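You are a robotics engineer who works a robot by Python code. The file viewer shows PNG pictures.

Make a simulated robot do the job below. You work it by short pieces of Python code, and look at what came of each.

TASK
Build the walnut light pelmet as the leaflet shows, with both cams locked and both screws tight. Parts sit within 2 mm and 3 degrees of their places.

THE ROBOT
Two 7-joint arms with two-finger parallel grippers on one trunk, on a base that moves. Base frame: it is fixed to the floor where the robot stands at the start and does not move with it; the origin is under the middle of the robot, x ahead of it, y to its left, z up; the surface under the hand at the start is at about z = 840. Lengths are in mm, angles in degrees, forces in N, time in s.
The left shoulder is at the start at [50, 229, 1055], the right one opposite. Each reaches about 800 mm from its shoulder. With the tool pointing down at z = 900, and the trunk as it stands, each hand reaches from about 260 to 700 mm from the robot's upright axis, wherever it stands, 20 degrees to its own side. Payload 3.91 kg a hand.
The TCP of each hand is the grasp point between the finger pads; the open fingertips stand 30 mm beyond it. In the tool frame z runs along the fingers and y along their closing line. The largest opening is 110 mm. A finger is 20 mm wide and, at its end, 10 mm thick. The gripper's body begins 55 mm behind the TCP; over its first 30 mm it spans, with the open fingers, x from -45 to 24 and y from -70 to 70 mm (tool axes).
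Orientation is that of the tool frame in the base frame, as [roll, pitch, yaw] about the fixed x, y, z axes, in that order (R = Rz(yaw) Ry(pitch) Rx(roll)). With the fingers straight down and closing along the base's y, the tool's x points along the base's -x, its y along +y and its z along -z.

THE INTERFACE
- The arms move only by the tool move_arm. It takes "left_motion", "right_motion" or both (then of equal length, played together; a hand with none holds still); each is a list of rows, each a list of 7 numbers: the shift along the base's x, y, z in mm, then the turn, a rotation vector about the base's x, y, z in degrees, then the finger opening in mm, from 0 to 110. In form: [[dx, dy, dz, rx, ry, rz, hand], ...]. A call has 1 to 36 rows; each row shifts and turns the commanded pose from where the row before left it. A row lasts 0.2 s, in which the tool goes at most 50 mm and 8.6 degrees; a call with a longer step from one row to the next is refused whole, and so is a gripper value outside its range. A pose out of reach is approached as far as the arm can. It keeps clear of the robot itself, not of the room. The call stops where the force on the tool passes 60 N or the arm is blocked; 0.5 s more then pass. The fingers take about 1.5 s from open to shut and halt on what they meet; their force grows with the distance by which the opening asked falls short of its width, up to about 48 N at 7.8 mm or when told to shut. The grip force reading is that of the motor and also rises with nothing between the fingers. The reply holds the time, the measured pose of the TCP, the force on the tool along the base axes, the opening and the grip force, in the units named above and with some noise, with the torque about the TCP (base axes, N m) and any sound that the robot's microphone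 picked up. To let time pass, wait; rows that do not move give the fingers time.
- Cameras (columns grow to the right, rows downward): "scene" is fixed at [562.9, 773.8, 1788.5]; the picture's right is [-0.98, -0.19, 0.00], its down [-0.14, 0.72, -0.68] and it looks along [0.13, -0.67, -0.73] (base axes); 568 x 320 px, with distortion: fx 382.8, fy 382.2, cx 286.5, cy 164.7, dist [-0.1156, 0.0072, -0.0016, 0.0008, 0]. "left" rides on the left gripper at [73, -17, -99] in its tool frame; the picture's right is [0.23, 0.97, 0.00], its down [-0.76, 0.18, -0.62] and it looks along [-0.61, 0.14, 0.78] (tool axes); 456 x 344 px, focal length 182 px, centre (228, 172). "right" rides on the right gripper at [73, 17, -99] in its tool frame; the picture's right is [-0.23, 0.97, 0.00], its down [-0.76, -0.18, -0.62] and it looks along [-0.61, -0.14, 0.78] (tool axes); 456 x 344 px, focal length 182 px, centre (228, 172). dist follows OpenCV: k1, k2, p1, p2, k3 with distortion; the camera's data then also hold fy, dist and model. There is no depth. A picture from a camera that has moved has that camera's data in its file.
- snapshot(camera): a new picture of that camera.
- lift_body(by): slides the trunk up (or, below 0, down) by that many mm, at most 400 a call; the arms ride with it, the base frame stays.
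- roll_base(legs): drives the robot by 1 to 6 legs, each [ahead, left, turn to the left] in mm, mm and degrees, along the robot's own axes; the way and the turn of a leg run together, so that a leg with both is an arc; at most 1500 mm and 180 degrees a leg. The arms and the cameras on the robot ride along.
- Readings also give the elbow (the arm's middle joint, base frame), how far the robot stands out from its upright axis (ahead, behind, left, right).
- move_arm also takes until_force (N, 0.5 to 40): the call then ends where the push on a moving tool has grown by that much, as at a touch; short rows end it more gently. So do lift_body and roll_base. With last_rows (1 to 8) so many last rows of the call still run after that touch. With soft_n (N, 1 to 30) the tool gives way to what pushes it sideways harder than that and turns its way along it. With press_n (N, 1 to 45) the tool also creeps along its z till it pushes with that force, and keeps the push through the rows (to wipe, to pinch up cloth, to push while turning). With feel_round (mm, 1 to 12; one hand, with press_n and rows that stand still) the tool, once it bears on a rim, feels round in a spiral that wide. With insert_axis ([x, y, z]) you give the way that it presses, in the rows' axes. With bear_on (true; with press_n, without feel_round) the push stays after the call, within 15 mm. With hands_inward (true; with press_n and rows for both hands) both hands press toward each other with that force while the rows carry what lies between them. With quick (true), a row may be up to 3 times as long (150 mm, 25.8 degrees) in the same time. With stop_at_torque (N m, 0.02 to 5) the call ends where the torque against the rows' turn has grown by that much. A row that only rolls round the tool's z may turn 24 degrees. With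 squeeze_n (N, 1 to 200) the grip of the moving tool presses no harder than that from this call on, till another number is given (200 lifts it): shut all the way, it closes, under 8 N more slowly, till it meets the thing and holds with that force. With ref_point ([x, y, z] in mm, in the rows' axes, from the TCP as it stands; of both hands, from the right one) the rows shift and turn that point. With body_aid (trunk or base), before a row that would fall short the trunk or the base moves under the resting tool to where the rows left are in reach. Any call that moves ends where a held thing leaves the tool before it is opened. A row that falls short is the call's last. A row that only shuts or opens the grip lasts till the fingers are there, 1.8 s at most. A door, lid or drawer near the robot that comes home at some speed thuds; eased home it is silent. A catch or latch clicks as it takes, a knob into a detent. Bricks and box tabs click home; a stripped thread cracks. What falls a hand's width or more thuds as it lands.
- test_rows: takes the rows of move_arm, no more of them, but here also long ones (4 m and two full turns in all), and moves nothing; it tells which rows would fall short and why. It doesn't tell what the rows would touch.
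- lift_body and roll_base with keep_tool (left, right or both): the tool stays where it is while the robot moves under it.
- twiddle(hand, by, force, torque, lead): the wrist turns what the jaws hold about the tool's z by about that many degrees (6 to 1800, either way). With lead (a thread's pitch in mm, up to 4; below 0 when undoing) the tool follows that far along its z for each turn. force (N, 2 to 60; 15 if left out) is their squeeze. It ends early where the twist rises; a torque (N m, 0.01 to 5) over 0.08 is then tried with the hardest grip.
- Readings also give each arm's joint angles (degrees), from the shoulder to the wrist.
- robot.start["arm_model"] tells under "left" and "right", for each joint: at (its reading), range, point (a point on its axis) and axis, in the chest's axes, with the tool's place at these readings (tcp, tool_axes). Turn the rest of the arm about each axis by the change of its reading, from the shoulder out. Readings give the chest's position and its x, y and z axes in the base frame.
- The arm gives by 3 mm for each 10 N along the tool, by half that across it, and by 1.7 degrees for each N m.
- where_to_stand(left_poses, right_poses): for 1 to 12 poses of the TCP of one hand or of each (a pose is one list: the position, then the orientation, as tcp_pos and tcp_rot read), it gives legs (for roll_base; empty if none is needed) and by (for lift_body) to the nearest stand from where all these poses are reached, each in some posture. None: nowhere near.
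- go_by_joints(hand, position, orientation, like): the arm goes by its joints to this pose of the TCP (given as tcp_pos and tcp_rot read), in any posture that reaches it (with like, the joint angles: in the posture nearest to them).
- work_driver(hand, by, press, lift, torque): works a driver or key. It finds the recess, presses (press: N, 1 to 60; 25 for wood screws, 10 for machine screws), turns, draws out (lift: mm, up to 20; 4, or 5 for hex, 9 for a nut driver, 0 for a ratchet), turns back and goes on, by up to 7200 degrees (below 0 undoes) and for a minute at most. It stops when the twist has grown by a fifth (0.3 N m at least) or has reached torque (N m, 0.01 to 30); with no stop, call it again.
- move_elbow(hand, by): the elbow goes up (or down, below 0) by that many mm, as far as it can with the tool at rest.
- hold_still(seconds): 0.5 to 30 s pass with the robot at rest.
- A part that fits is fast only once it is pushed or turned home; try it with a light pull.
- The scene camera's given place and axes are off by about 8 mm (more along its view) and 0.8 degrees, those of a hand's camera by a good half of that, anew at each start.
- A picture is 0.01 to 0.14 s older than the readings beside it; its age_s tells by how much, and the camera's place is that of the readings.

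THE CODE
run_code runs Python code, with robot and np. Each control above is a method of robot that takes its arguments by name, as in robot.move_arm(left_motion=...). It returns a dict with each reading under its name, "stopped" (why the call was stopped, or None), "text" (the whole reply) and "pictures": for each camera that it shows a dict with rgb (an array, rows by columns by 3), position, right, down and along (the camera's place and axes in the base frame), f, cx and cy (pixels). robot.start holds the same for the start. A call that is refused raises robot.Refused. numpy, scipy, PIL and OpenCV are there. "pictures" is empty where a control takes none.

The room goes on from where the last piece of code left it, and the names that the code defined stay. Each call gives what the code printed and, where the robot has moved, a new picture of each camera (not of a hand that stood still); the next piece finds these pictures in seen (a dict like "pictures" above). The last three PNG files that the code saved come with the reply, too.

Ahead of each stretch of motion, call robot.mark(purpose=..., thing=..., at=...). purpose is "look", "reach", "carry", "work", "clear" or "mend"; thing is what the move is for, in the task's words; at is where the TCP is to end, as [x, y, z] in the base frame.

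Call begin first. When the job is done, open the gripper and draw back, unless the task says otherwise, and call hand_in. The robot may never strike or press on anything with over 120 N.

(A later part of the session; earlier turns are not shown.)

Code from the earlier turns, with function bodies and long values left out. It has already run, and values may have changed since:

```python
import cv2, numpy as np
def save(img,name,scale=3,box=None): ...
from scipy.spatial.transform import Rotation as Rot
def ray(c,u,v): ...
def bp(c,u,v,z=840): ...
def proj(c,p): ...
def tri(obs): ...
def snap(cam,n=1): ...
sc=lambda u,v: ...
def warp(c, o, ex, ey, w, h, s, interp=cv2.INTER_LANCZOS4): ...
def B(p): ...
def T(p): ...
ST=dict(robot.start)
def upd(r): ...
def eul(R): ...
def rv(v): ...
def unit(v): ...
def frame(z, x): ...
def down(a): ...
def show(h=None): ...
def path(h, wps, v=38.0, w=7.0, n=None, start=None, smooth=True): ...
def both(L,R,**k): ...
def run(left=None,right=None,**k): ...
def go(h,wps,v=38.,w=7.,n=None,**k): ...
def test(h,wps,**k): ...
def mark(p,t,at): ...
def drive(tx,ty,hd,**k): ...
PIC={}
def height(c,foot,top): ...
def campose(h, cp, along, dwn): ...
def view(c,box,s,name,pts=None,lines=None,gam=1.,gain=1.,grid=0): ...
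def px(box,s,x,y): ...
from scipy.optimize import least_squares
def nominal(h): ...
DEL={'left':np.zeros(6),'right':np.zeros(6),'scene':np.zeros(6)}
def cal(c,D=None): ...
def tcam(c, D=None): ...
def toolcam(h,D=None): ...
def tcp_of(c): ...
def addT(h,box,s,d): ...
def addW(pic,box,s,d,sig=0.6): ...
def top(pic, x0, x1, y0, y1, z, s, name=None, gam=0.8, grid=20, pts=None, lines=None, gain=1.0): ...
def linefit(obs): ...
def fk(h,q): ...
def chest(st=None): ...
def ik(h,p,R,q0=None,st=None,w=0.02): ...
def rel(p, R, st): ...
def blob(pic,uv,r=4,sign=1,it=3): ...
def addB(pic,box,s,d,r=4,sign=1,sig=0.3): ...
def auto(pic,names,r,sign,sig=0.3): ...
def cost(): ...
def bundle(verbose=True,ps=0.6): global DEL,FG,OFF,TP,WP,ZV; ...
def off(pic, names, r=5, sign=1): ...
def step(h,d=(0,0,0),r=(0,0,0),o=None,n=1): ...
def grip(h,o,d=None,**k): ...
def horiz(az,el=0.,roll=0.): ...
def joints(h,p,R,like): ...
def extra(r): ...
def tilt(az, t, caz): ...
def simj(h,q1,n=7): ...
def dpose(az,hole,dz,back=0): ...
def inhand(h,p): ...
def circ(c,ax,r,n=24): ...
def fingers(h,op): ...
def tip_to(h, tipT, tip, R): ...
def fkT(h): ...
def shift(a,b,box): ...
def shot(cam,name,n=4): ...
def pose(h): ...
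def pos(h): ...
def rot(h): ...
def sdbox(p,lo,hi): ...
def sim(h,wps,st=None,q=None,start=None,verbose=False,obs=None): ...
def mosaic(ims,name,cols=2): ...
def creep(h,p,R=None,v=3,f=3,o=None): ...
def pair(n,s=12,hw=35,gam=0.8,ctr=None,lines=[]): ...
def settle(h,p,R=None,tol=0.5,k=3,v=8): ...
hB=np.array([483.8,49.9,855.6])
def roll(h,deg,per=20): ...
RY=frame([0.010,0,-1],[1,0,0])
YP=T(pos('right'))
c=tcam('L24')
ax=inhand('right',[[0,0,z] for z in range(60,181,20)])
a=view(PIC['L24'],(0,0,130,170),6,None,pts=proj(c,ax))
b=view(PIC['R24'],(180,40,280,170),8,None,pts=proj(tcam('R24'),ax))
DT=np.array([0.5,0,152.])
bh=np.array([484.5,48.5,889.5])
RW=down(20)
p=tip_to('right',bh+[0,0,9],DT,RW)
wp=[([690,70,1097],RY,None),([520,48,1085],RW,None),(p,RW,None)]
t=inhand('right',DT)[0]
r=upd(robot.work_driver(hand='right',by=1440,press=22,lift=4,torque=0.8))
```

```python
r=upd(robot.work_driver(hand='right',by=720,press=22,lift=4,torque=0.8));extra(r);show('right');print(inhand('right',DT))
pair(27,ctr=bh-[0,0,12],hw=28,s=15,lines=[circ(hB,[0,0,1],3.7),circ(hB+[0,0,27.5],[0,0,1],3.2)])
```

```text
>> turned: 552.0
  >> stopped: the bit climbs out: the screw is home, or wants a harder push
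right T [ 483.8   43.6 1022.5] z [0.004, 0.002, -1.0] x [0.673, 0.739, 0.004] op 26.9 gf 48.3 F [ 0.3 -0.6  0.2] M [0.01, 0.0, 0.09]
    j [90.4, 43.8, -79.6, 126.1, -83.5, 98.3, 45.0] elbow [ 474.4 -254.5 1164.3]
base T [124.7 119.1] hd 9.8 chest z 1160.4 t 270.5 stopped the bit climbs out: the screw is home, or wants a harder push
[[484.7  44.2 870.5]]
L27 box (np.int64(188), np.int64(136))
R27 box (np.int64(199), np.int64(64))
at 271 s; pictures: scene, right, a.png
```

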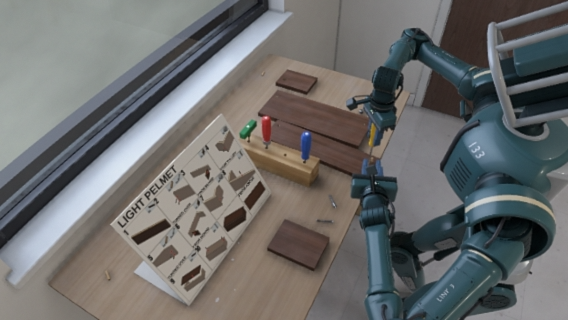

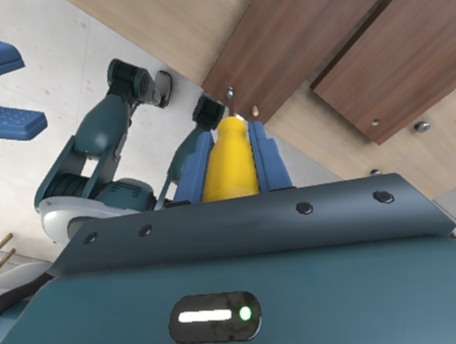

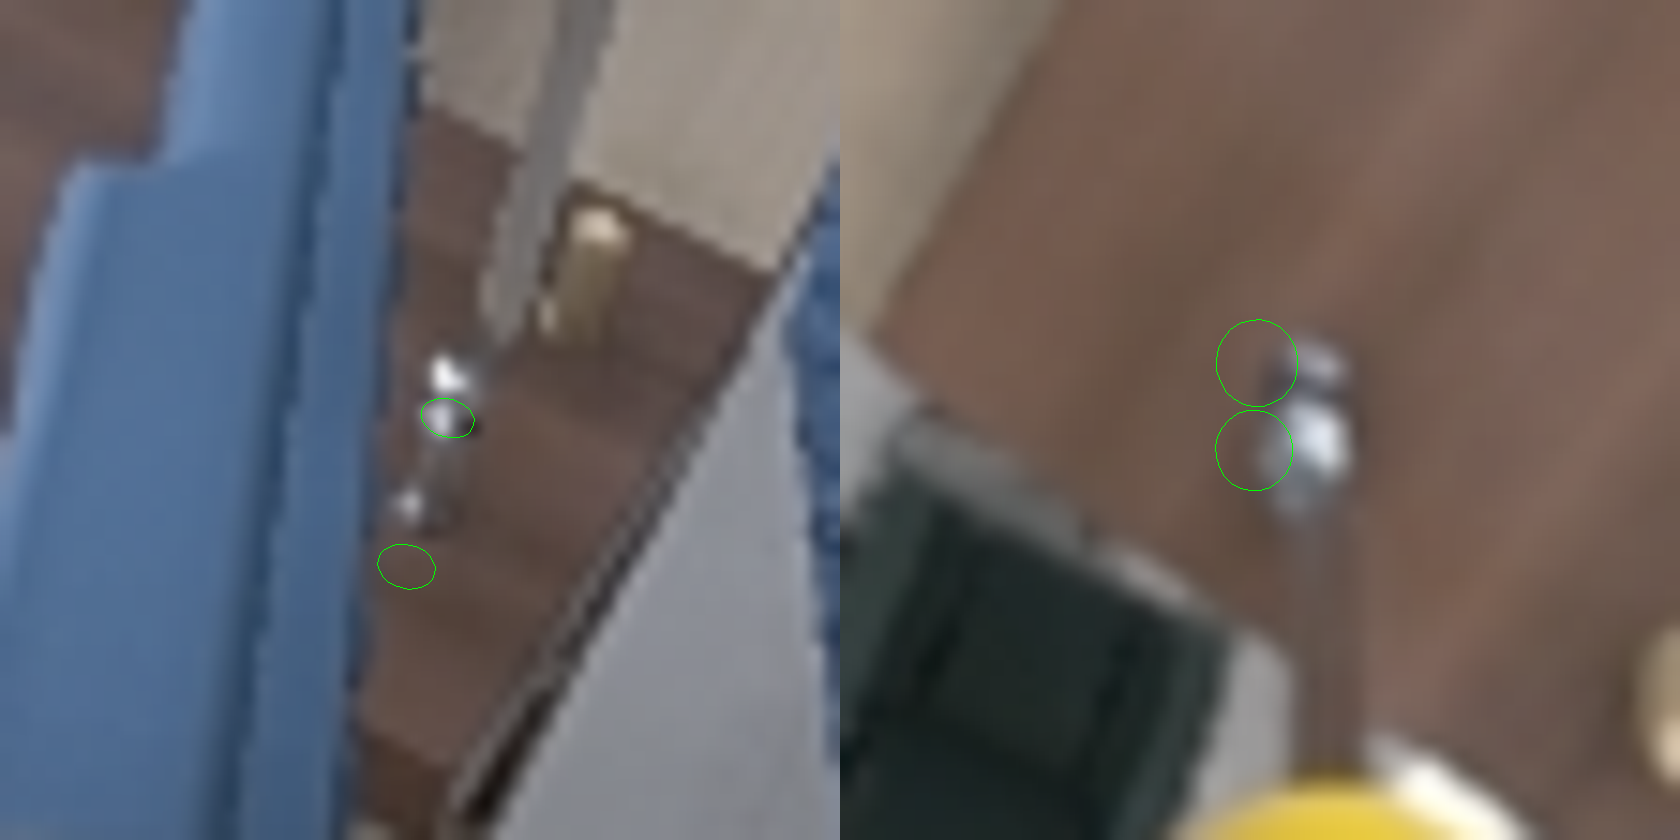

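```python
mark('carry','cross-head screwdriver',[725,148,985])
go('right',[(T(pos('right'))+[0,0,25],None,None),([560,60,1075],down(15),None)],v=25);show('right')
shot('right','R28');shot('left','L28');shot('scene','S28')
ax=inhand('right',[[0,0,z] for z in range(120,151,10)]);u,v=proj(tcam('L28'),ax[1]).astype(int)
a=view(PIC['L28'],(u-30,v-35,u+30,v+25),14,None,pts=proj(tcam('L28'),ax))
b=view(PIC['R28'],(200,70,260,130),14,None,pts=proj(tcam('R28'),ax))
c=view(PIC['L28'],(195,135,245,185),16,None,gam=0.7)
mosaic([a,b,c],'a.png');print(u-30,v-35)
top('S28',440,960,-230,200,855.6,2.5,'b.png')
```

```text
right T [ 559.4   60.8 1078.1] z [0.005, 0.005, -1.0] x [0.955, 0.297, 0.007] op 26.8 gf 48.0 F [ 0.9 -0.4 -0.7] M [0.03, 0.02, 0.02]
    j [98.0, 37.7, -80.3, 106.5, -79.9, 101.8, 62.8] elbow [ 485.9 -221.8 1201. ]
base T [124.7 119.1] hd 9.8 chest z 1162.2 t 272.6 stopped None
147 83
at 273 s; pictures: scene, right, a.png, b.png
```

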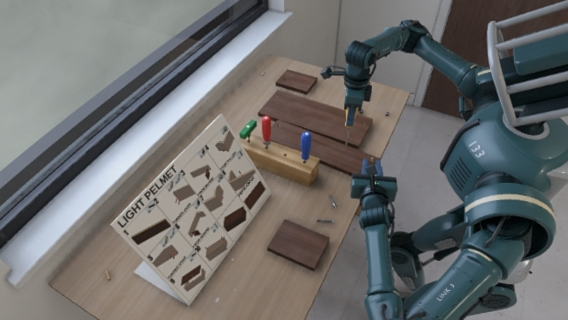

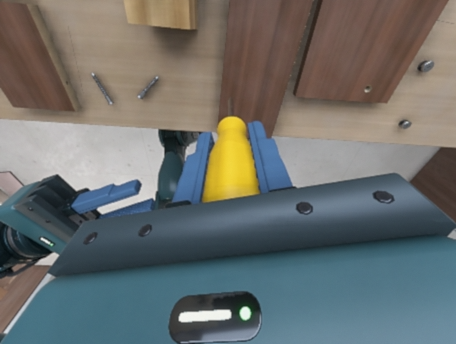

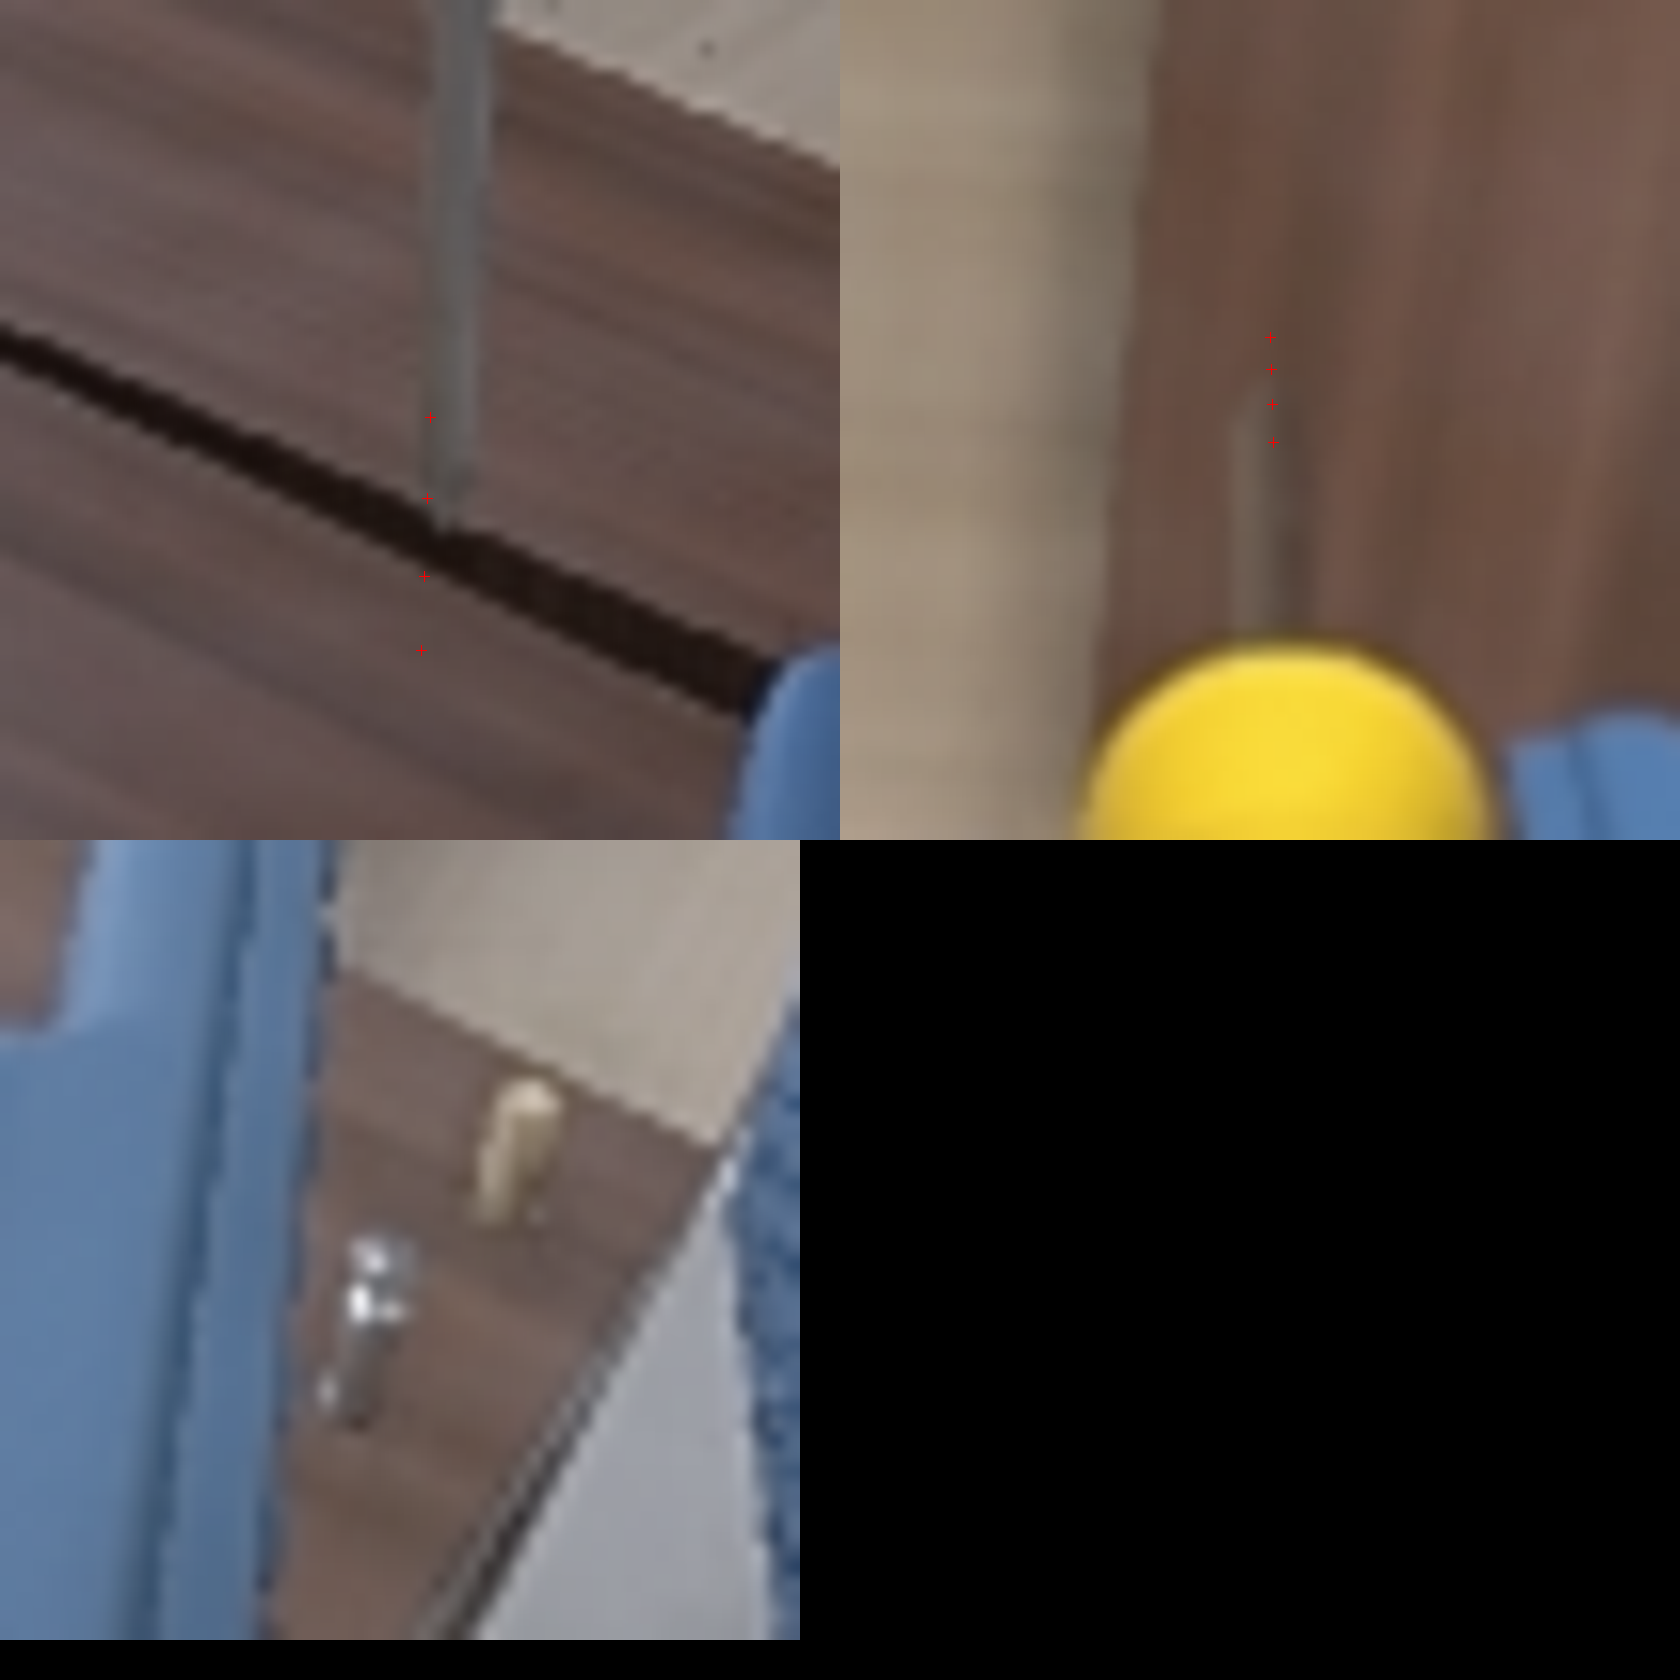

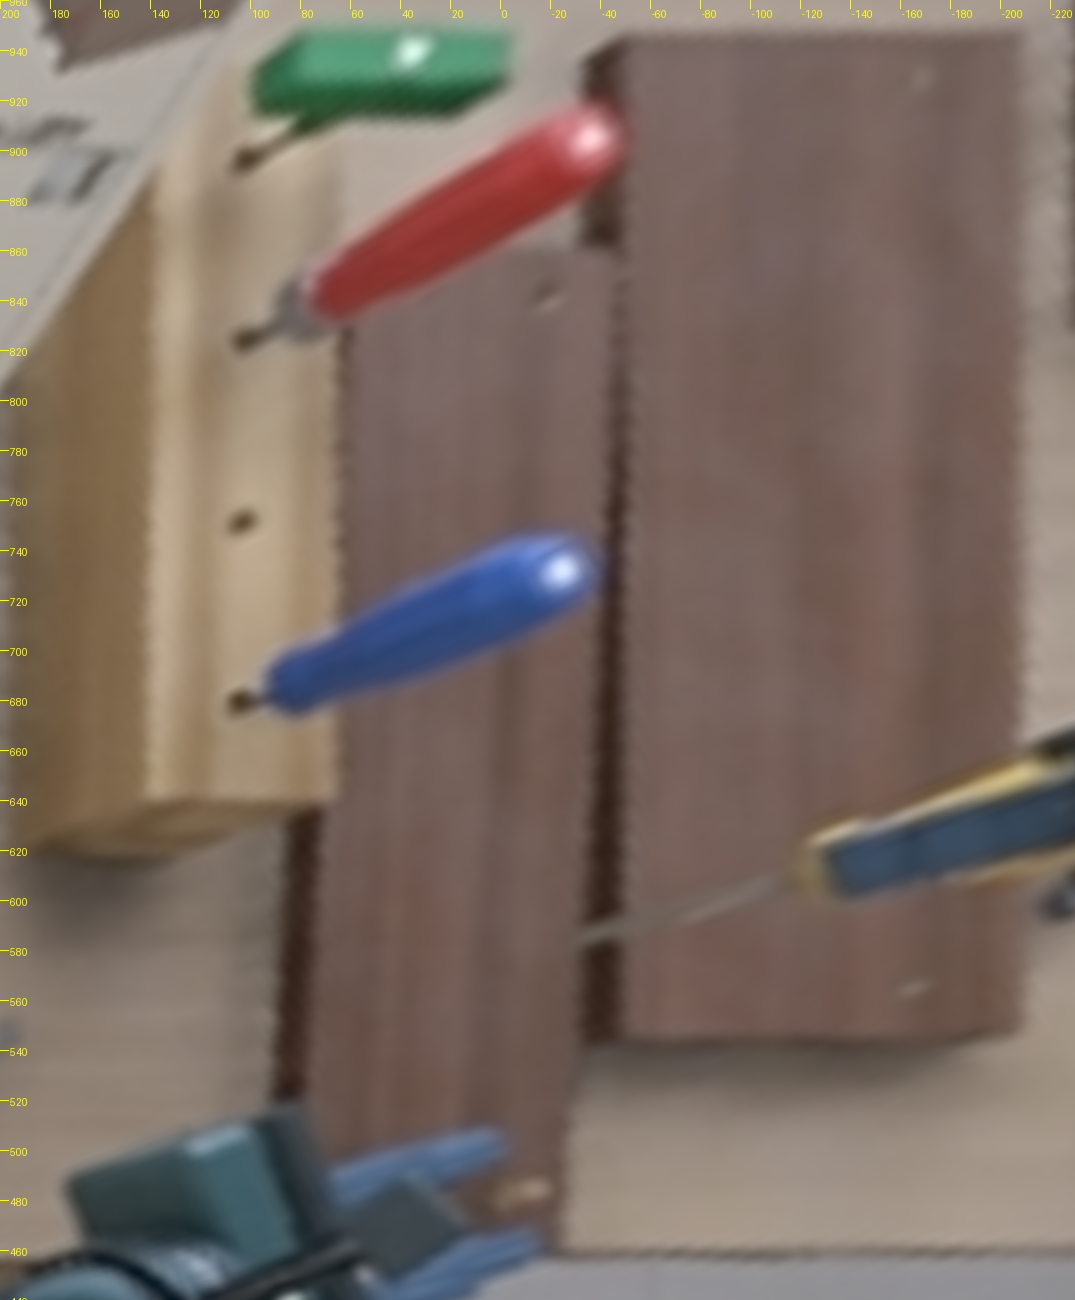

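```python
DT=np.array([0,0,135.5]);hY=np.array([725.8,147.9,907.5])
p=tip_to('right',hY+[0,0,14],DT,down(0))
wp=[([700,70,1078],down(3),None),(p+[0,0,8],down(0),None),(p,None,None)]
sim('right',wp)
go('right',wp,v=25);show('right')
t=inhand('right',DT)[0];print(t)
pair(29,ctr=hY+[0,0,5],hw=26,s=15,lines=[circ(hY,[0,0,1],5),inhand('right',[DT+[0,0,14],DT,DT-[0,0,20]]),circ(t,[0,0,1],1)])
```

```text
right end q [ 97.1   7.5 -85.8  47.2 -88.3  98.5  49.9] el [ 519.4  -66.1 1202. ] err 0 near: {}
right T [ 724.6  147.6 1056.7] z [0.003, 0.001, -1.0] x [1.0, 0.003, 0.003] op 26.8 gf 48.0 F [ 0.4  0.2 -0.3] M [-0.01, 0.03, -0.01]
    j [96.8, 7.1, -85.2, 45.8, -89.2, 98.6, 48.7] elbow [ 517.1  -62.  1198.1]
base T [124.7 119.1] hd 9.8 chest z 1162.1 t 275.3 stopped None
[725.1 147.8 921.2]
L29 box (np.int64(12), np.int64(94))
R29 box (np.int64(204), np.int64(68))
at 275 s; pictures: scene, right, a.png
```

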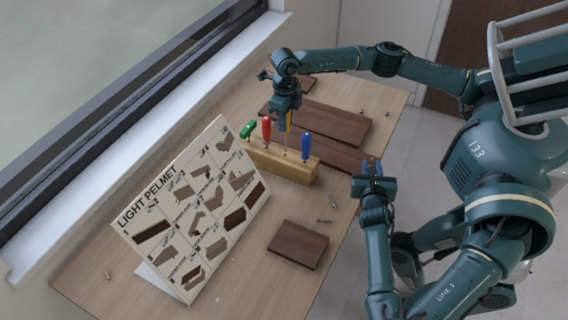

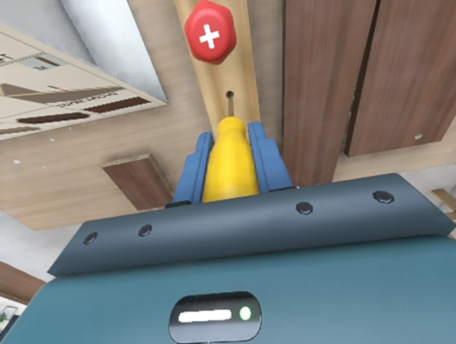

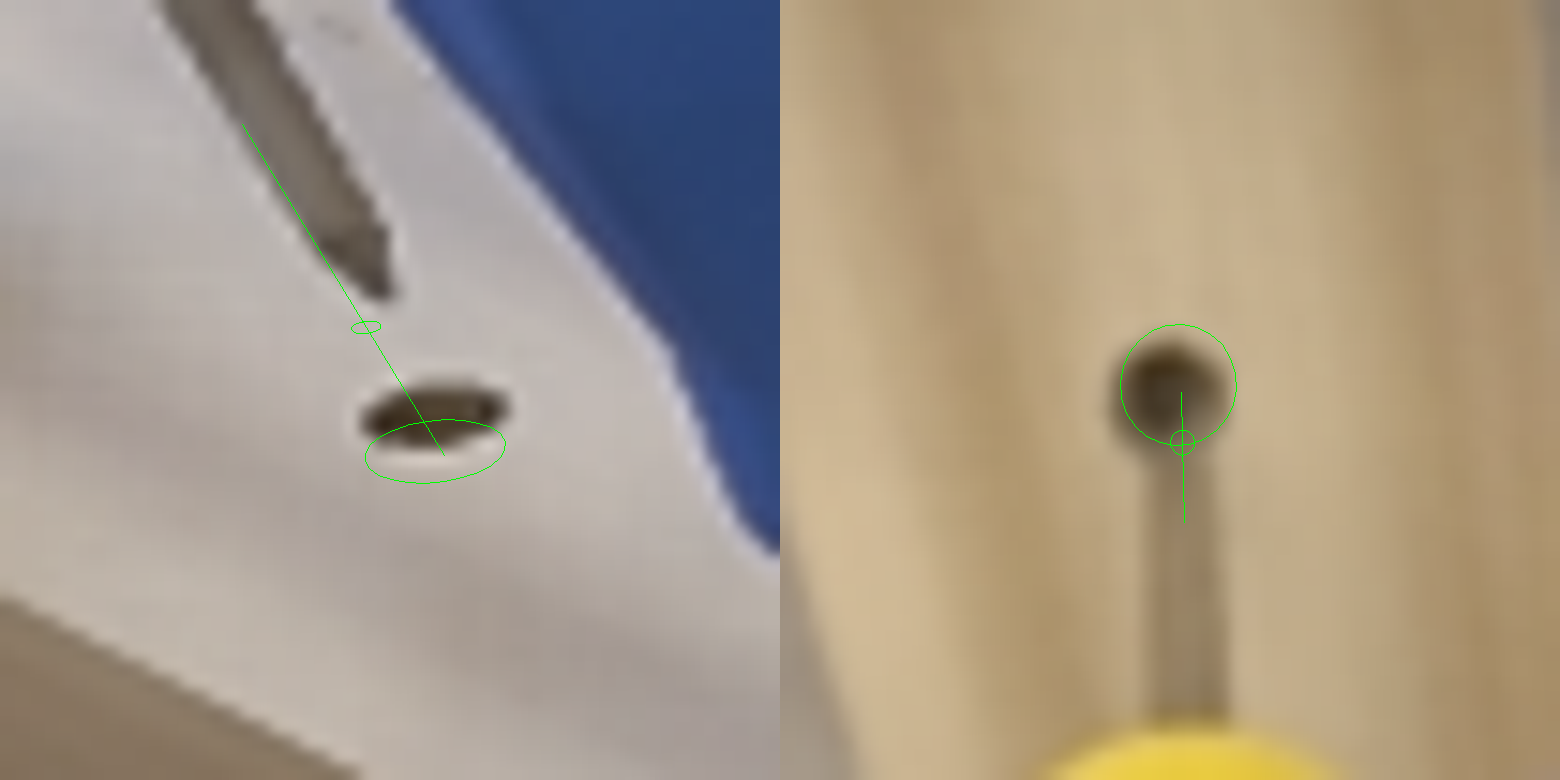

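```python
p0=T(pos('right'))+[0.3,1.0,0]
r=go('right',[(p0+[0,0,-12],None,None),([p0[0],p0[1],978],None,None)],v=5,until_force=5);show('right')
if pos('right')[2]<990:
    mark('clear','cross-head screwdriver',[720,147,1085])
    grip('right',46)
    go('right',[(T(pos('right'))+[0,0,105],None,None)],v=28);show('right')
    shot('right','R30');top('R30',690,820,110,185,1035,8,'a.png',grid=10)
```

```text
STOP stopped in row 18 (right hand): the force on the tool changed by as much as was asked; the commanded pose now lies on the row's line, as far along as the tool got
right T [726.2 148.5 980.6] z [-0.004, -0.002, -1.0] x [1.0, 0.003, -0.004] op 26.8 gf 48.2 F [0.5 0.  0.4] M [-0.02, -0.03, 0.0]
    j [89.9, 7.9, -87.5, 47.6, -91.6, 91.9, 49.3] elbow [ 519.6  -64.9 1164. ]
base T [124.7 119.1] hd 9.8 chest z 1162.1 t 279.8 stopped stopped in row 18 (right hand): the force on the tool changed by as much as was asked; the commanded pose now lies on the row's line, as far along as the tool got
right T [ 726.2  149.2 1086.3] z [-0.005, -0.001, -1.0] x [1.0, 0.003, -0.005] op 45.7 gf 0.1 F [-0.7 -0.  -0.5] M [-0.01, -0.01, 0.02]
    j [99.7, 4.9, -84.5, 41.2, -88.2, 101.6, 46.5] elbow [ 509.9  -50.  1215. ]
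base T [124.7 119.1] hd 9.8 chest z 1162.1 t 281.9 stopped None
at 282 s; pictures: scene, right, a.png
```

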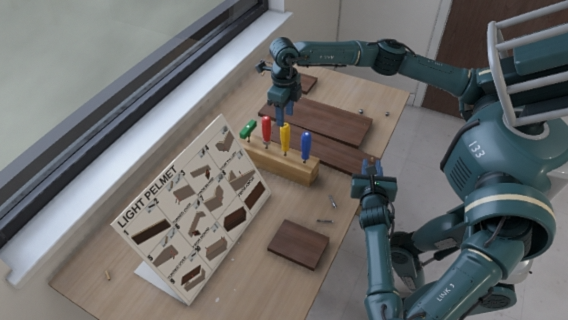

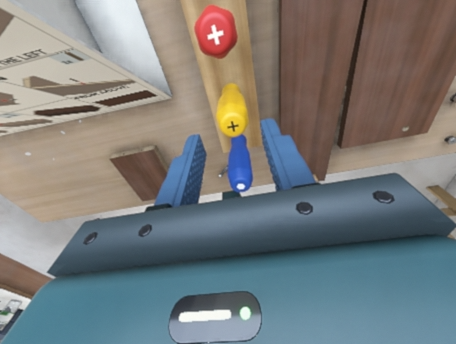

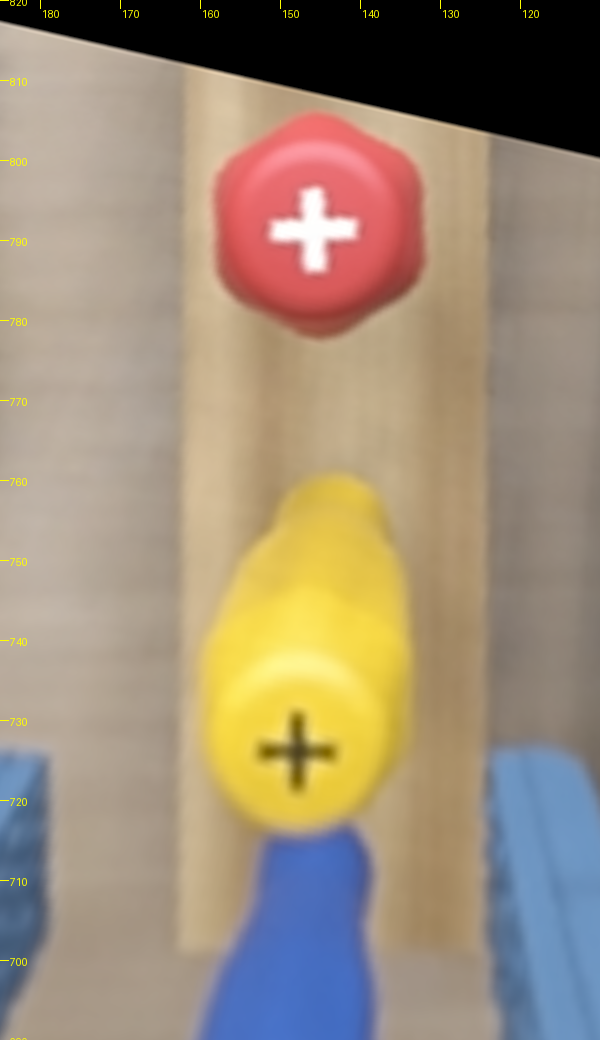

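```python
HP4=horiz(0,4)
wp=[([440,330,960],horiz(-25,15),90),([440,387,880],HP4,110),([503,387,854],HP4,110)]
test('left',wp);sim('left',wp,verbose=True)
for st in[(125,119,10,1162),(60,130,0,1130),(40,200,0,1130),(0,150,0,1055)]:
    for seed in([20,30,-30,120,0,-40,-90],[20,30,-30,120,-120,60,0]):
        print(st,ik('left',[503,387,854],HP4,q0=seed,st=st))
    print('   mount',ik('left',[484,30,985],down(0),q0=[100,20,-90,80,-80,95,-60],st=st))
```

```text
left hand would fall short: row 3, 4 (row 3: joint 4 at its end (1 is at the shoulder); short by 16.0 mm and 5.0 degrees; another posture of the arm reaches the last pose; with body_aid the robot looks for a place from which the rows are in reach)
0 [ 443.9  212.9 1012.1] [  40.1   62.1  -65.4  139.4 -120.    13.6    0.7] 0.1 [ 198.5  633.5 1044.2]
1 [443.  240.4 999.9] [  20.5   63.5  -48.8  142.4 -137.    17.3   12.7] 0.0 [ 153.6  631.1 1024.4]
2 [442.1 267.8 987.7] [   2.1   62.1  -33.4  144.  -147.5   19.8   18.1] 2.1 [ 111.2  622.  1008.2]
3 [441.2 295.3 975.4] [ -14.2   56.3  -19.1  144.  -149.7   21.6   14.1] 7.2 [ 66.7 599.3 985.3]
4 [440.2 322.8 963.2] [ -25.5   45.8   -8.5  144.  -149.2   24.9    5.8] 9.8 [ 22.5 557.4 956.8]
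5 [440.  343.3 941.3] [ -32.8   34.3   -5.4  143.9 -159.1   25.     4.1] 0.0 [-15.4 502.7 935.1]
6 [440.  361.3 916. ] [ -37.1   24.3   -4.5  138.9 -164.    16.7   -0.2] 0.0 [-39.3 450.9 924.2]
7 [440.  379.4 890.7] [ -39.    14.6   -3.2  132.8 -164.     7.8   -7. ] 0.0 [-49.3 399.8 916.4]
8 [463.1 387.  870.5] [ -34.1   10.3   -3.6  126.  -164.     5.1   -9.5] 0.0 [-26.7 380.5 898.3]
9 [503. 387. 854.] [ -25.8    9.    -5.1  118.5 -164.     5.9  -10.2] 0.0 [ 13.  379.6 877.6]
left end q [ -25.8    9.    -5.1  118.5 -164.     5.9  -10.2] el [ 13.  379.6 877.6] err 9.8 near: {'wrist-table': (21, 9), 'hand-table': (10, 9)}
(125, 119, 10, 1162) (array([ -7. ,  47.4, -42.3, 118.5, -69.1, -40.2, -77.6]), 0.0, array([ 84.4, 566.9, 942.2]), array([313.5, 387. , 867.3]))
(125, 119, 10, 1162) (array([ -25.9,    7.3,   -4.2,  118.5, -149.9,    6.7,  -25.4]), 0.0, array([ 13.4, 370.5, 876.5]), array([313.5, 387. , 867.3]))
   mount (array([102.6, -11.7, -99.1,  85.2, -76.5,  79.6,  84.7]), 0.0, array([ 437.3,  322.9, 1224.4]), array([ 484.,   30., 1175.]))
(60, 130, 0, 1130) (array([-11.1,  46.6, -29.2, 121.4, -57.6, -41.7, -86.9]), 0.0, array([ 84.9, 577.5, 910.6]), array([313.5, 387. , 867.3]))
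(60, 130, 0, 1130) (array([ -21.3,   -0.7,    6.1,  121.4, -156.6,   15.2,  -21.5]), 0.0, array([ 16.1, 357.3, 833.9]), array([313.5, 387. , 867.3]))
   mount (array([ 105.1,   -3.7, -100.1,   77.7,  -72.8,   82.7,   79. ]), 0.0, array([ 408.3,  319.2, 1207. ]), array([ 484.,   30., 1175.]))
(40, 200, 0, 1130) (array([  0.3,  37. , -40.9, 118.3, -55.6, -48.6, -96.2]), 0.0, array([106.4, 604.9, 874.5]), array([313.5, 387. , 867.3]))
(40, 200, 0, 1130) (array([ -18. ,  -14.2,    0.8,  118.3, -164. ,   15.2,  -29.1]), 0.0, array([ 16.1, 353.1, 838. ]), array([313.5, 387. , 867.3]))
   mount (array([101. , -19.1, -97.1,  53.6, -75.3,  87.7,  71.7]), 0.0, array([ 371.7,  308.8, 1182. ]), array([ 484.,   30., 1175.]))
(0, 150, 0, 1055) (array([   7.4,   45.2,  -32.4,  123.6,  -33.5,  -47.6, -106.5]), 0.0, array([ 95.7, 591.5, 833.1]), array([313.5, 387. , 867.3]))
(0, 150, 0, 1055) (array([  -4.6,  -12. ,    8.7,  123.6, -164. ,   34. ,  -25.3]), 0.0, array([ 45.2, 317.3, 750.6]), array([313.5, 387.1, 867.3]))
   mount (array([108.2, -13.3, -95.2,  50. , -70.4,  94.3,  63.3]), 0.0, array([ 332.8,  288.3, 1145.9]), array([ 484.,   30., 1175.]))
at 282 s; pictures: scene
```

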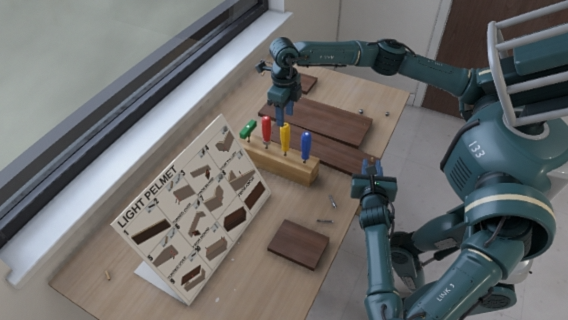

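```python
mark('reach','left end piece',[503,387,854])
drive(10,130,-10);show()
for wp in ([([400,250,930],horiz(-35,15),90),([440,387,880],HP4,110),([503,387,854],HP4,110)],
           [([400,200,960],horiz(-30,0),90),([440,387,880],HP4,110),([503,387,854],HP4,110)]):
    test('left',wp);sim('left',wp,verbose=True)
```

```text
left T [ 334.3   83.8 1023.8] z [0.007, -0.984, -0.176] x [0.003, -0.176, 0.984] op 23.6 gf 0.1 F [-0.   0.5 -1. ] M [-0.02, -0.04, 0.05]
    j [67.3, 58.1, -90.4, 134.7, -88.1, 5.3, -24.5] elbow [ 299.5  568.3 1093.3]
right T [ 587.   -43.6 1085.7] z [-0.002, 0.001, -1.0] x [0.944, -0.331, -0.002] op 45.7 gf 0.0 F [ 0.4 -0.2 -0.1] M [0.03, -0.02, -0.01]
    j [99.6, 4.9, -84.5, 41.2, -88.2, 101.6, 46.6] elbow [ 318.7 -163.1 1216.5]
base T [  9.7 132.5] hd -9.7 chest z 1162.9 t 283.6 stopped None
every row is in reach
0 [ 344.8  110.4 1008.8] [  38.7   60.6  -64.4  138.4 -121.1   14.2    0.7] 0.1 [ 251.7  588.4 1037.3]
1 [355.3 137.  993.8] [  19.6   61.6  -48.7  140.8 -137.    17.3   11.2] 0.0 [ 207.6  600.3 1016. ]
2 [365.8 163.5 978.8] [   2.    59.9  -34.2  142.3 -149.1   20.    17.7] 0.0 [163.7 604.7 998.3]
3 [376.3 190.1 963.8] [ -12.1   55.5  -22.7  142.9 -157.9   22.5   20.8] 0.0 [119.9 600.5 981. ]
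4 [386.8 216.6 948.8] [ -22.1   48.6  -14.3  142.8 -164.    24.9   20.8] 0.0 [ 76.4 586.1 962.4]
5 [397.3 243.2 933.9] [ -28.9   37.6   -7.2  141.9 -164.    27.6   12.9] 0.0 [ 28.4 551.2 936.8]
6 [407.1 274.3 921.1] [ -33.7   27.    -1.3  139.7 -164.    24.8    5.4] 0.0 [-13.5 511.2 921.9]
7 [416.7 307.  909.2] [ -35.9   18.     3.4  136.5 -164.    20.    -0.1] 0.0 [-40.6 471.4 912.8]
8 [426.2 339.8 897.2] [ -35.9    9.9    7.4  132.7 -164.    15.1   -4.3] 0.0 [-53.3 432.  904.2]
9 [435.8 372.5 885.3] [ -33.9    2.6   11.5  128.2 -164.    10.4   -7.8] 0.0 [-53.5 394.  895.2]
10 [462.5 387.  870.7] [ -27.9    0.3   13.3  121.8 -164.     8.7   -9.5] 0.0 [-27.5 377.4 879.9]
11 [503. 387. 854.] [ -20.1    1.6   12.9  113.5 -164.     8.3  -10.1] 0.0 [ 12.9 377.5 865.3]
left end q [ -20.1    1.6   12.9  113.5 -164.     8.3  -10.1] el [ 12.9 377.5 865.3] err 0.1 near: {'wrist-table': (21, 11), 'hand-table': (10, 11)}
every row is in reach
0 [ 343.9  100.9 1014.4] [  34.9   57.5  -60.7  138.2 -123.4   15.2    0.3] 0.1 [ 250.3  579.3 1019.9]
1 [ 353.6  118.  1005. ] [  15.7   54.6  -45.1  140.4 -139.5   18.8    7.8] 0.0 [203.  579.7 982.6]
2 [363.3 135.1 995.6] [   0.4   49.1  -33.6  141.7 -151.2   21.1   10.5] 0.0 [153.7 570.3 951.5]
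3 [373.  152.2 986.2] [ -11.    41.6  -25.8  142.1 -160.6   22.1   10.6] 0.0 [104.  550.9 926.3]
4 [382.6 169.3 976.9] [ -20.1   31.   -19.4  141.7 -164.    22.     4. ] 0.0 [ 50.  514.2 903.7]
5 [392.3 186.4 967.5] [ -26.5   19.   -14.6  140.5 -164.    20.5   -5.9] 0.0 [  1.2 463.9 890.5]
6 [401.7 208.2 956.5] [ -30.6    9.8  -10.8  138.7 -164.    17.4  -12.5] 0.0 [-31.2 421.6 889.5]
7 [410.3 248.2 939.4] [ -33.5    8.2   -5.   137.  -163.9   14.1  -11.5] 0.0 [-46.1 417.5 896. ]
8 [418.9 288.3 922.2] [ -35.     6.1    0.5  134.6 -163.7   11.5  -10.6] 0.0 [-55.  409.2 898.9]
9 [427.4 328.3 905.1] [ -35.     3.5    5.8  131.6 -163.7    9.8   -9.8] 0.0 [-57.6 397.7 898.1]
10 [436.  368.4 888. ] [ -33.6    0.9   11.   128.  -163.9    8.6   -9.2] 0.0 [-53.9 384.5 894. ]
11 [462.  387.  870.9] [ -28.     0.3   13.3  121.9 -164.     8.7   -9.5] 0.0 [-28.1 377.4 880.2]
12 [503. 387. 854.] [ -20.1    1.6   12.9  113.5 -164.     8.3  -10.1] 0.0 [ 12.9 377.5 865.3]
left end q [ -20.1    1.6   12.9  113.5 -164.     8.3  -10.1] el [ 12.9 377.5 865.3] err 0.1 near: {'wrist-table': (21, 12), 'hand-table': (10, 12)}
at 284 s; pictures: scene, right, left
```

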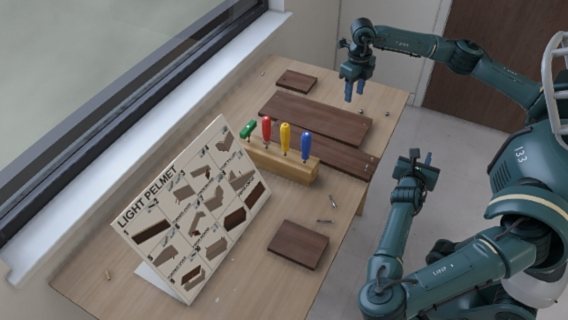

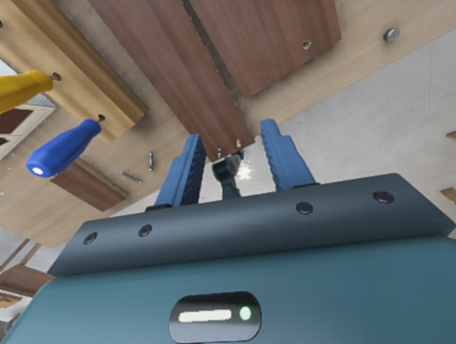

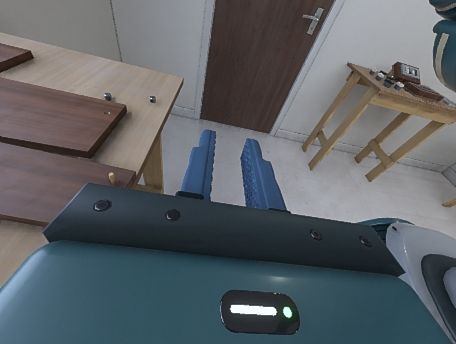

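```python
HP4=horiz(0.25,4)
go('left',[([400,250,930],horiz(-35,15),90),([438,380,878],HP4,110),([450,386.5,860],HP4,110)],v=28);show('left')
shot('left','L31')
top('L31',470,650,310,460,855.6,7,'a.png',grid=10)
view(PIC['L31'],(60,40,400,230),5,'b.png',gam=0.8)
```

```text
left T [449.2 387.7 861.8] z [0.998, 0.002, -0.066] x [0.066, 0.003, 0.998] op 108.3 gf 0.1 F [ 0.5 -0.2  0. ] M [0.0, 0.0, 0.01]
    j [-29.6, -1.1, 14.1, 121.0, -147.6, 6.5, -26.4] elbow [-39.2 369.  882.6]
base T [  9.3 132.5] hd -9.7 chest z 1163.0 t 287.2 stopped None
at 287 s; pictures: scene, left, a.png, b.png
```

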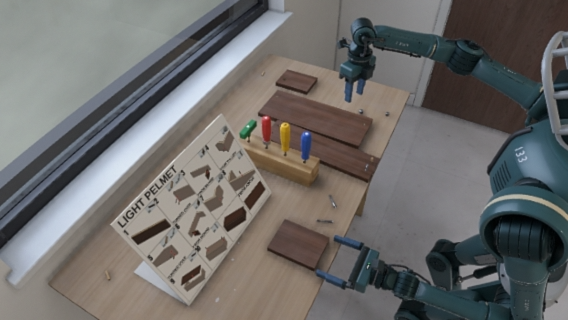

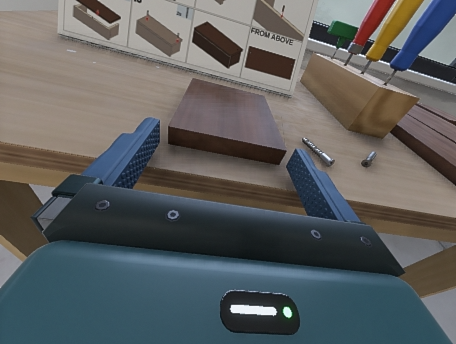

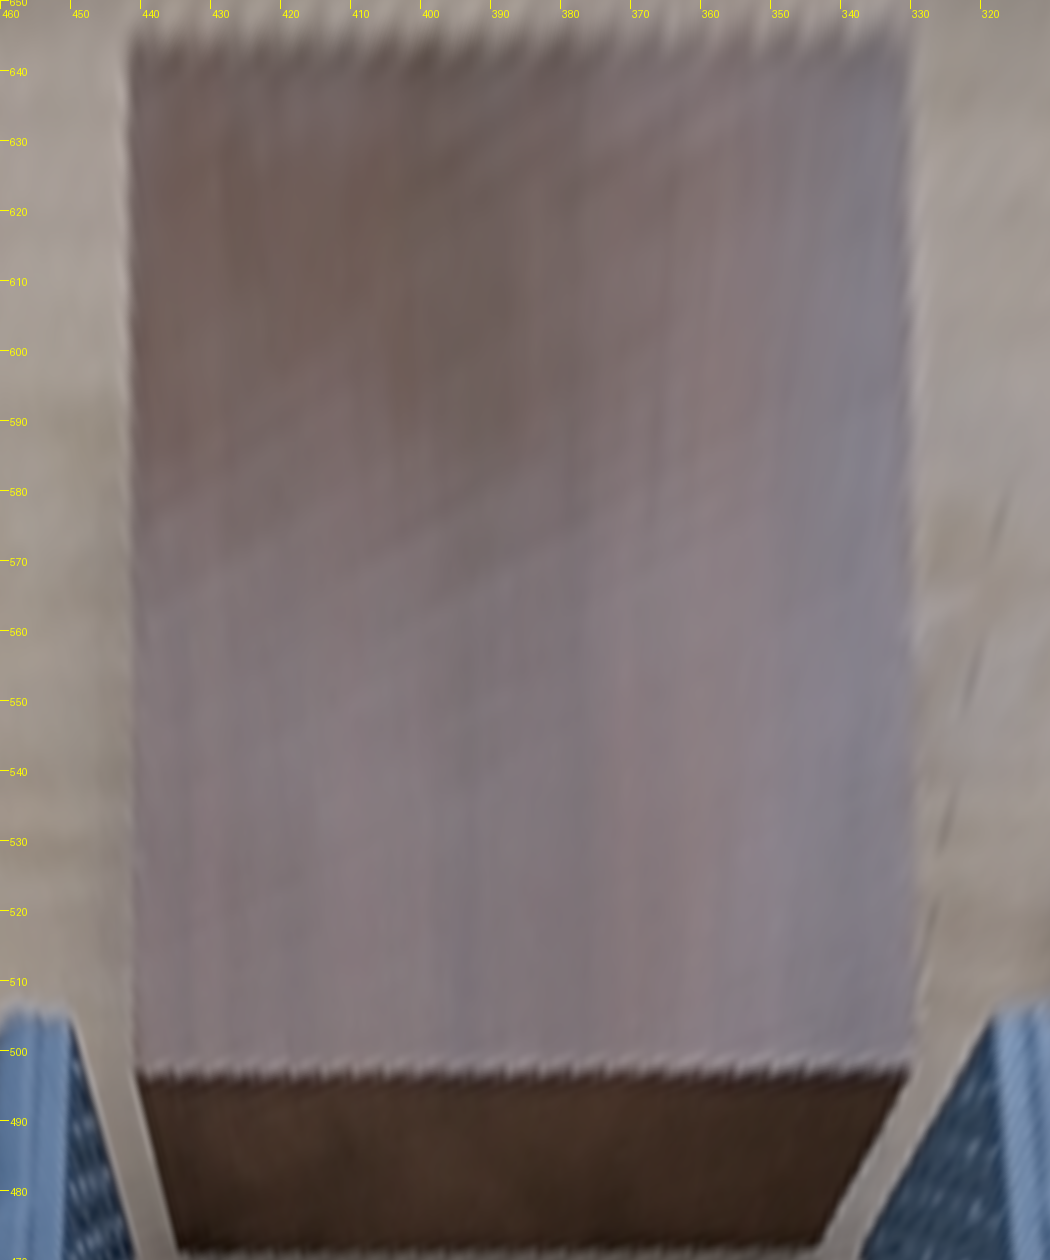

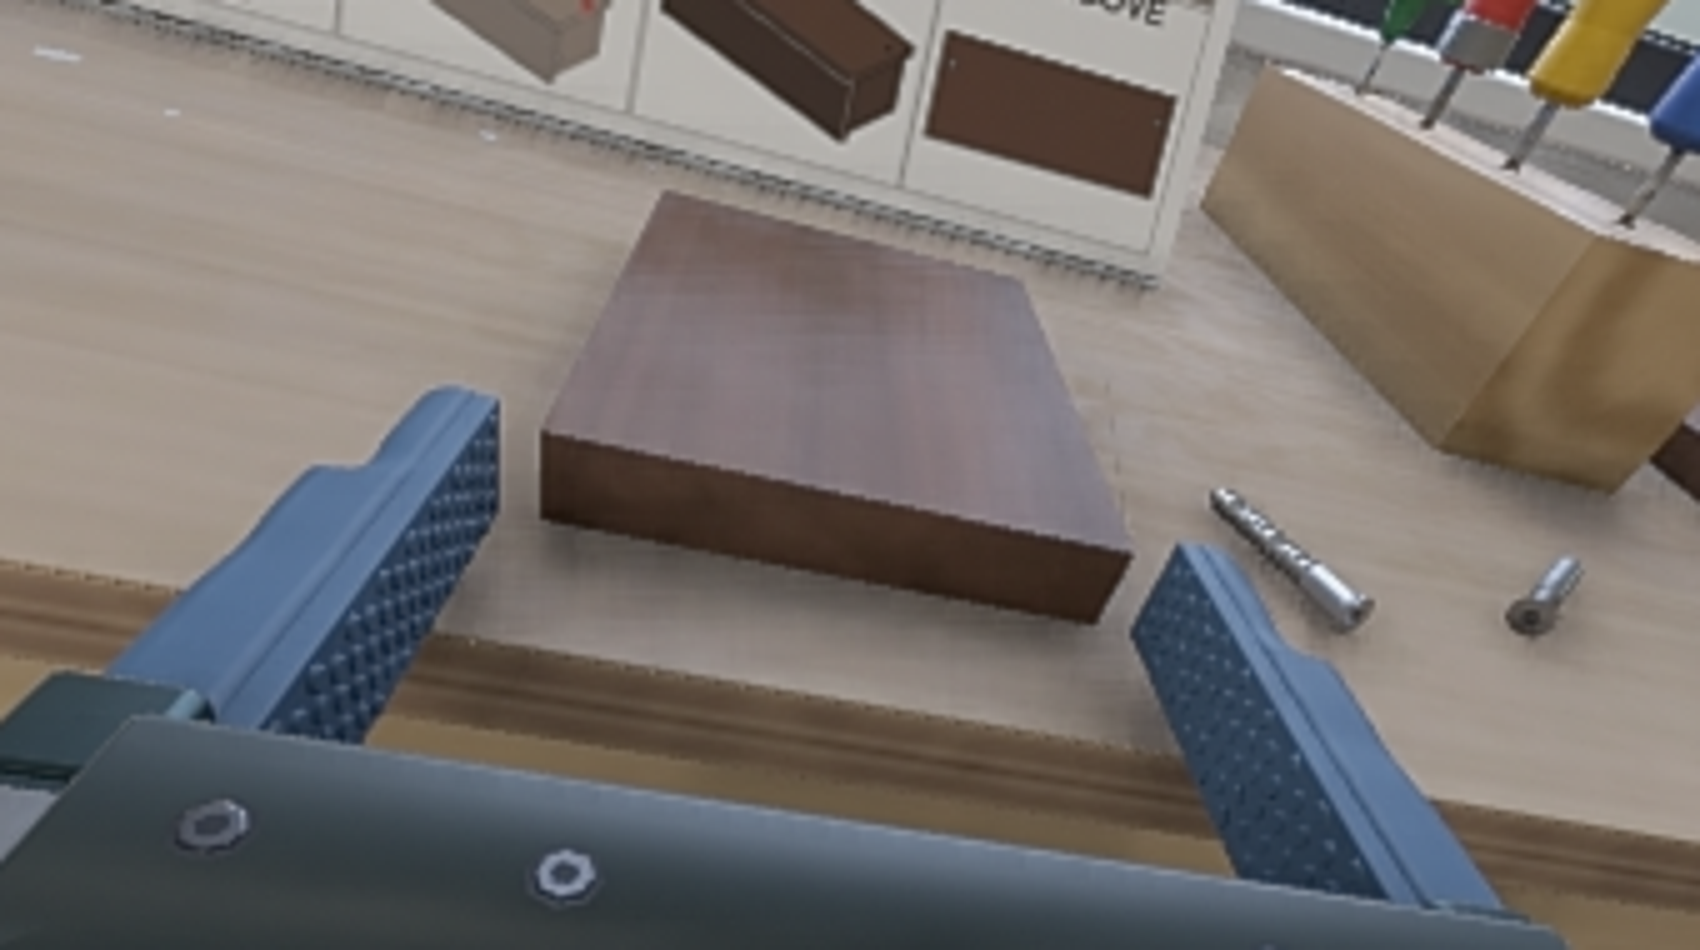

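```python
def pnp(c,obj,uv,p0,R0,extra=None):
    obj=np.array(obj,float);uv=np.array(uv,float)
    def f(x): return (proj(c,p0+x[:3]+obj@(rv(x[3:6])@R0).T)-uv).ravel()
    s=least_squares(f,np.zeros(6));return p0+s.x[:3],rv(s.x[3:6])@R0,np.abs(s.fun).max().round(2)
uv=[px((60,40),5,*q) for q in[(541,430),(1132,553),(665,191),(1023,281),(541,517),(1096,624)]]
for W,Ln in[(106.5,141.5),(106.5,140),(107,142),(108,142)]:
    obj=[[0,W/2,0],[0,-W/2,0],[Ln,W/2,0],[Ln,-W/2,0],[0,W/2,-16],[0,-W/2,-16]]
    p,R,e=pnp(tcam('L31'),obj,uv,np.array([489,387,855.6]),np.eye(3));print(W,Ln,p,Rot.from_matrix(R).as_rotvec(degrees=True).round(2).tolist(),e)
print(PIC['L31']['tcp'],DEL['left'])
```

```text
106.5 141.5 [491.2 386.2 858.4] [-0.13, -0.15, 0.11] 0.76
106.5 140 [491.2 386.1 858.4] [-0.11, -0.32, 0.15] 0.78
107 142 [491.8 386.1 858. ] [-0.13, -0.18, 0.12] 0.81
108 142 [493.1 385.8 857.2] [-0.11, -0.35, 0.15] 0.9
[449.2 387.7 861.8] [-2.4  1.2 -1.5  0.4  0.7  0.3]
at 287 s; pictures: none, as the robot has not moved
```

```python
go('left',[([456,386.2,856.5],HP4,110)],v=6);print(T(pos('left')),ST['left_opening'])
e=386.2-T(pos('left'))[1]
r=go('left',[([505,386.3+0.0,855.8],HP4,110)],v=5,until_force=3);show('left')
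shot('left','L32');view(PIC['L32'],(60,20,400,230),5,'b.png',gam=0.8)
```

```text
[457.2 384.3 854.9] 108.3
left T [504.6 387.7 855.2] z [0.997, 0.006, -0.075] x [0.075, 0.001, 0.997] op 108.3 gf 0.0 F [-0.5 -0.1  1.4] M [-0.02, 0.01, 0.0]
    j [-17.5, -3.8, 17.2, 113.2, -140.6, 12.0, -37.7] elbow [ 17.3 345.  860.1]
base T [  9.3 132.5] hd -9.7 chest z 1163.3 t 291.0 stopped None
at 291 s; pictures: scene, left, b.png
```

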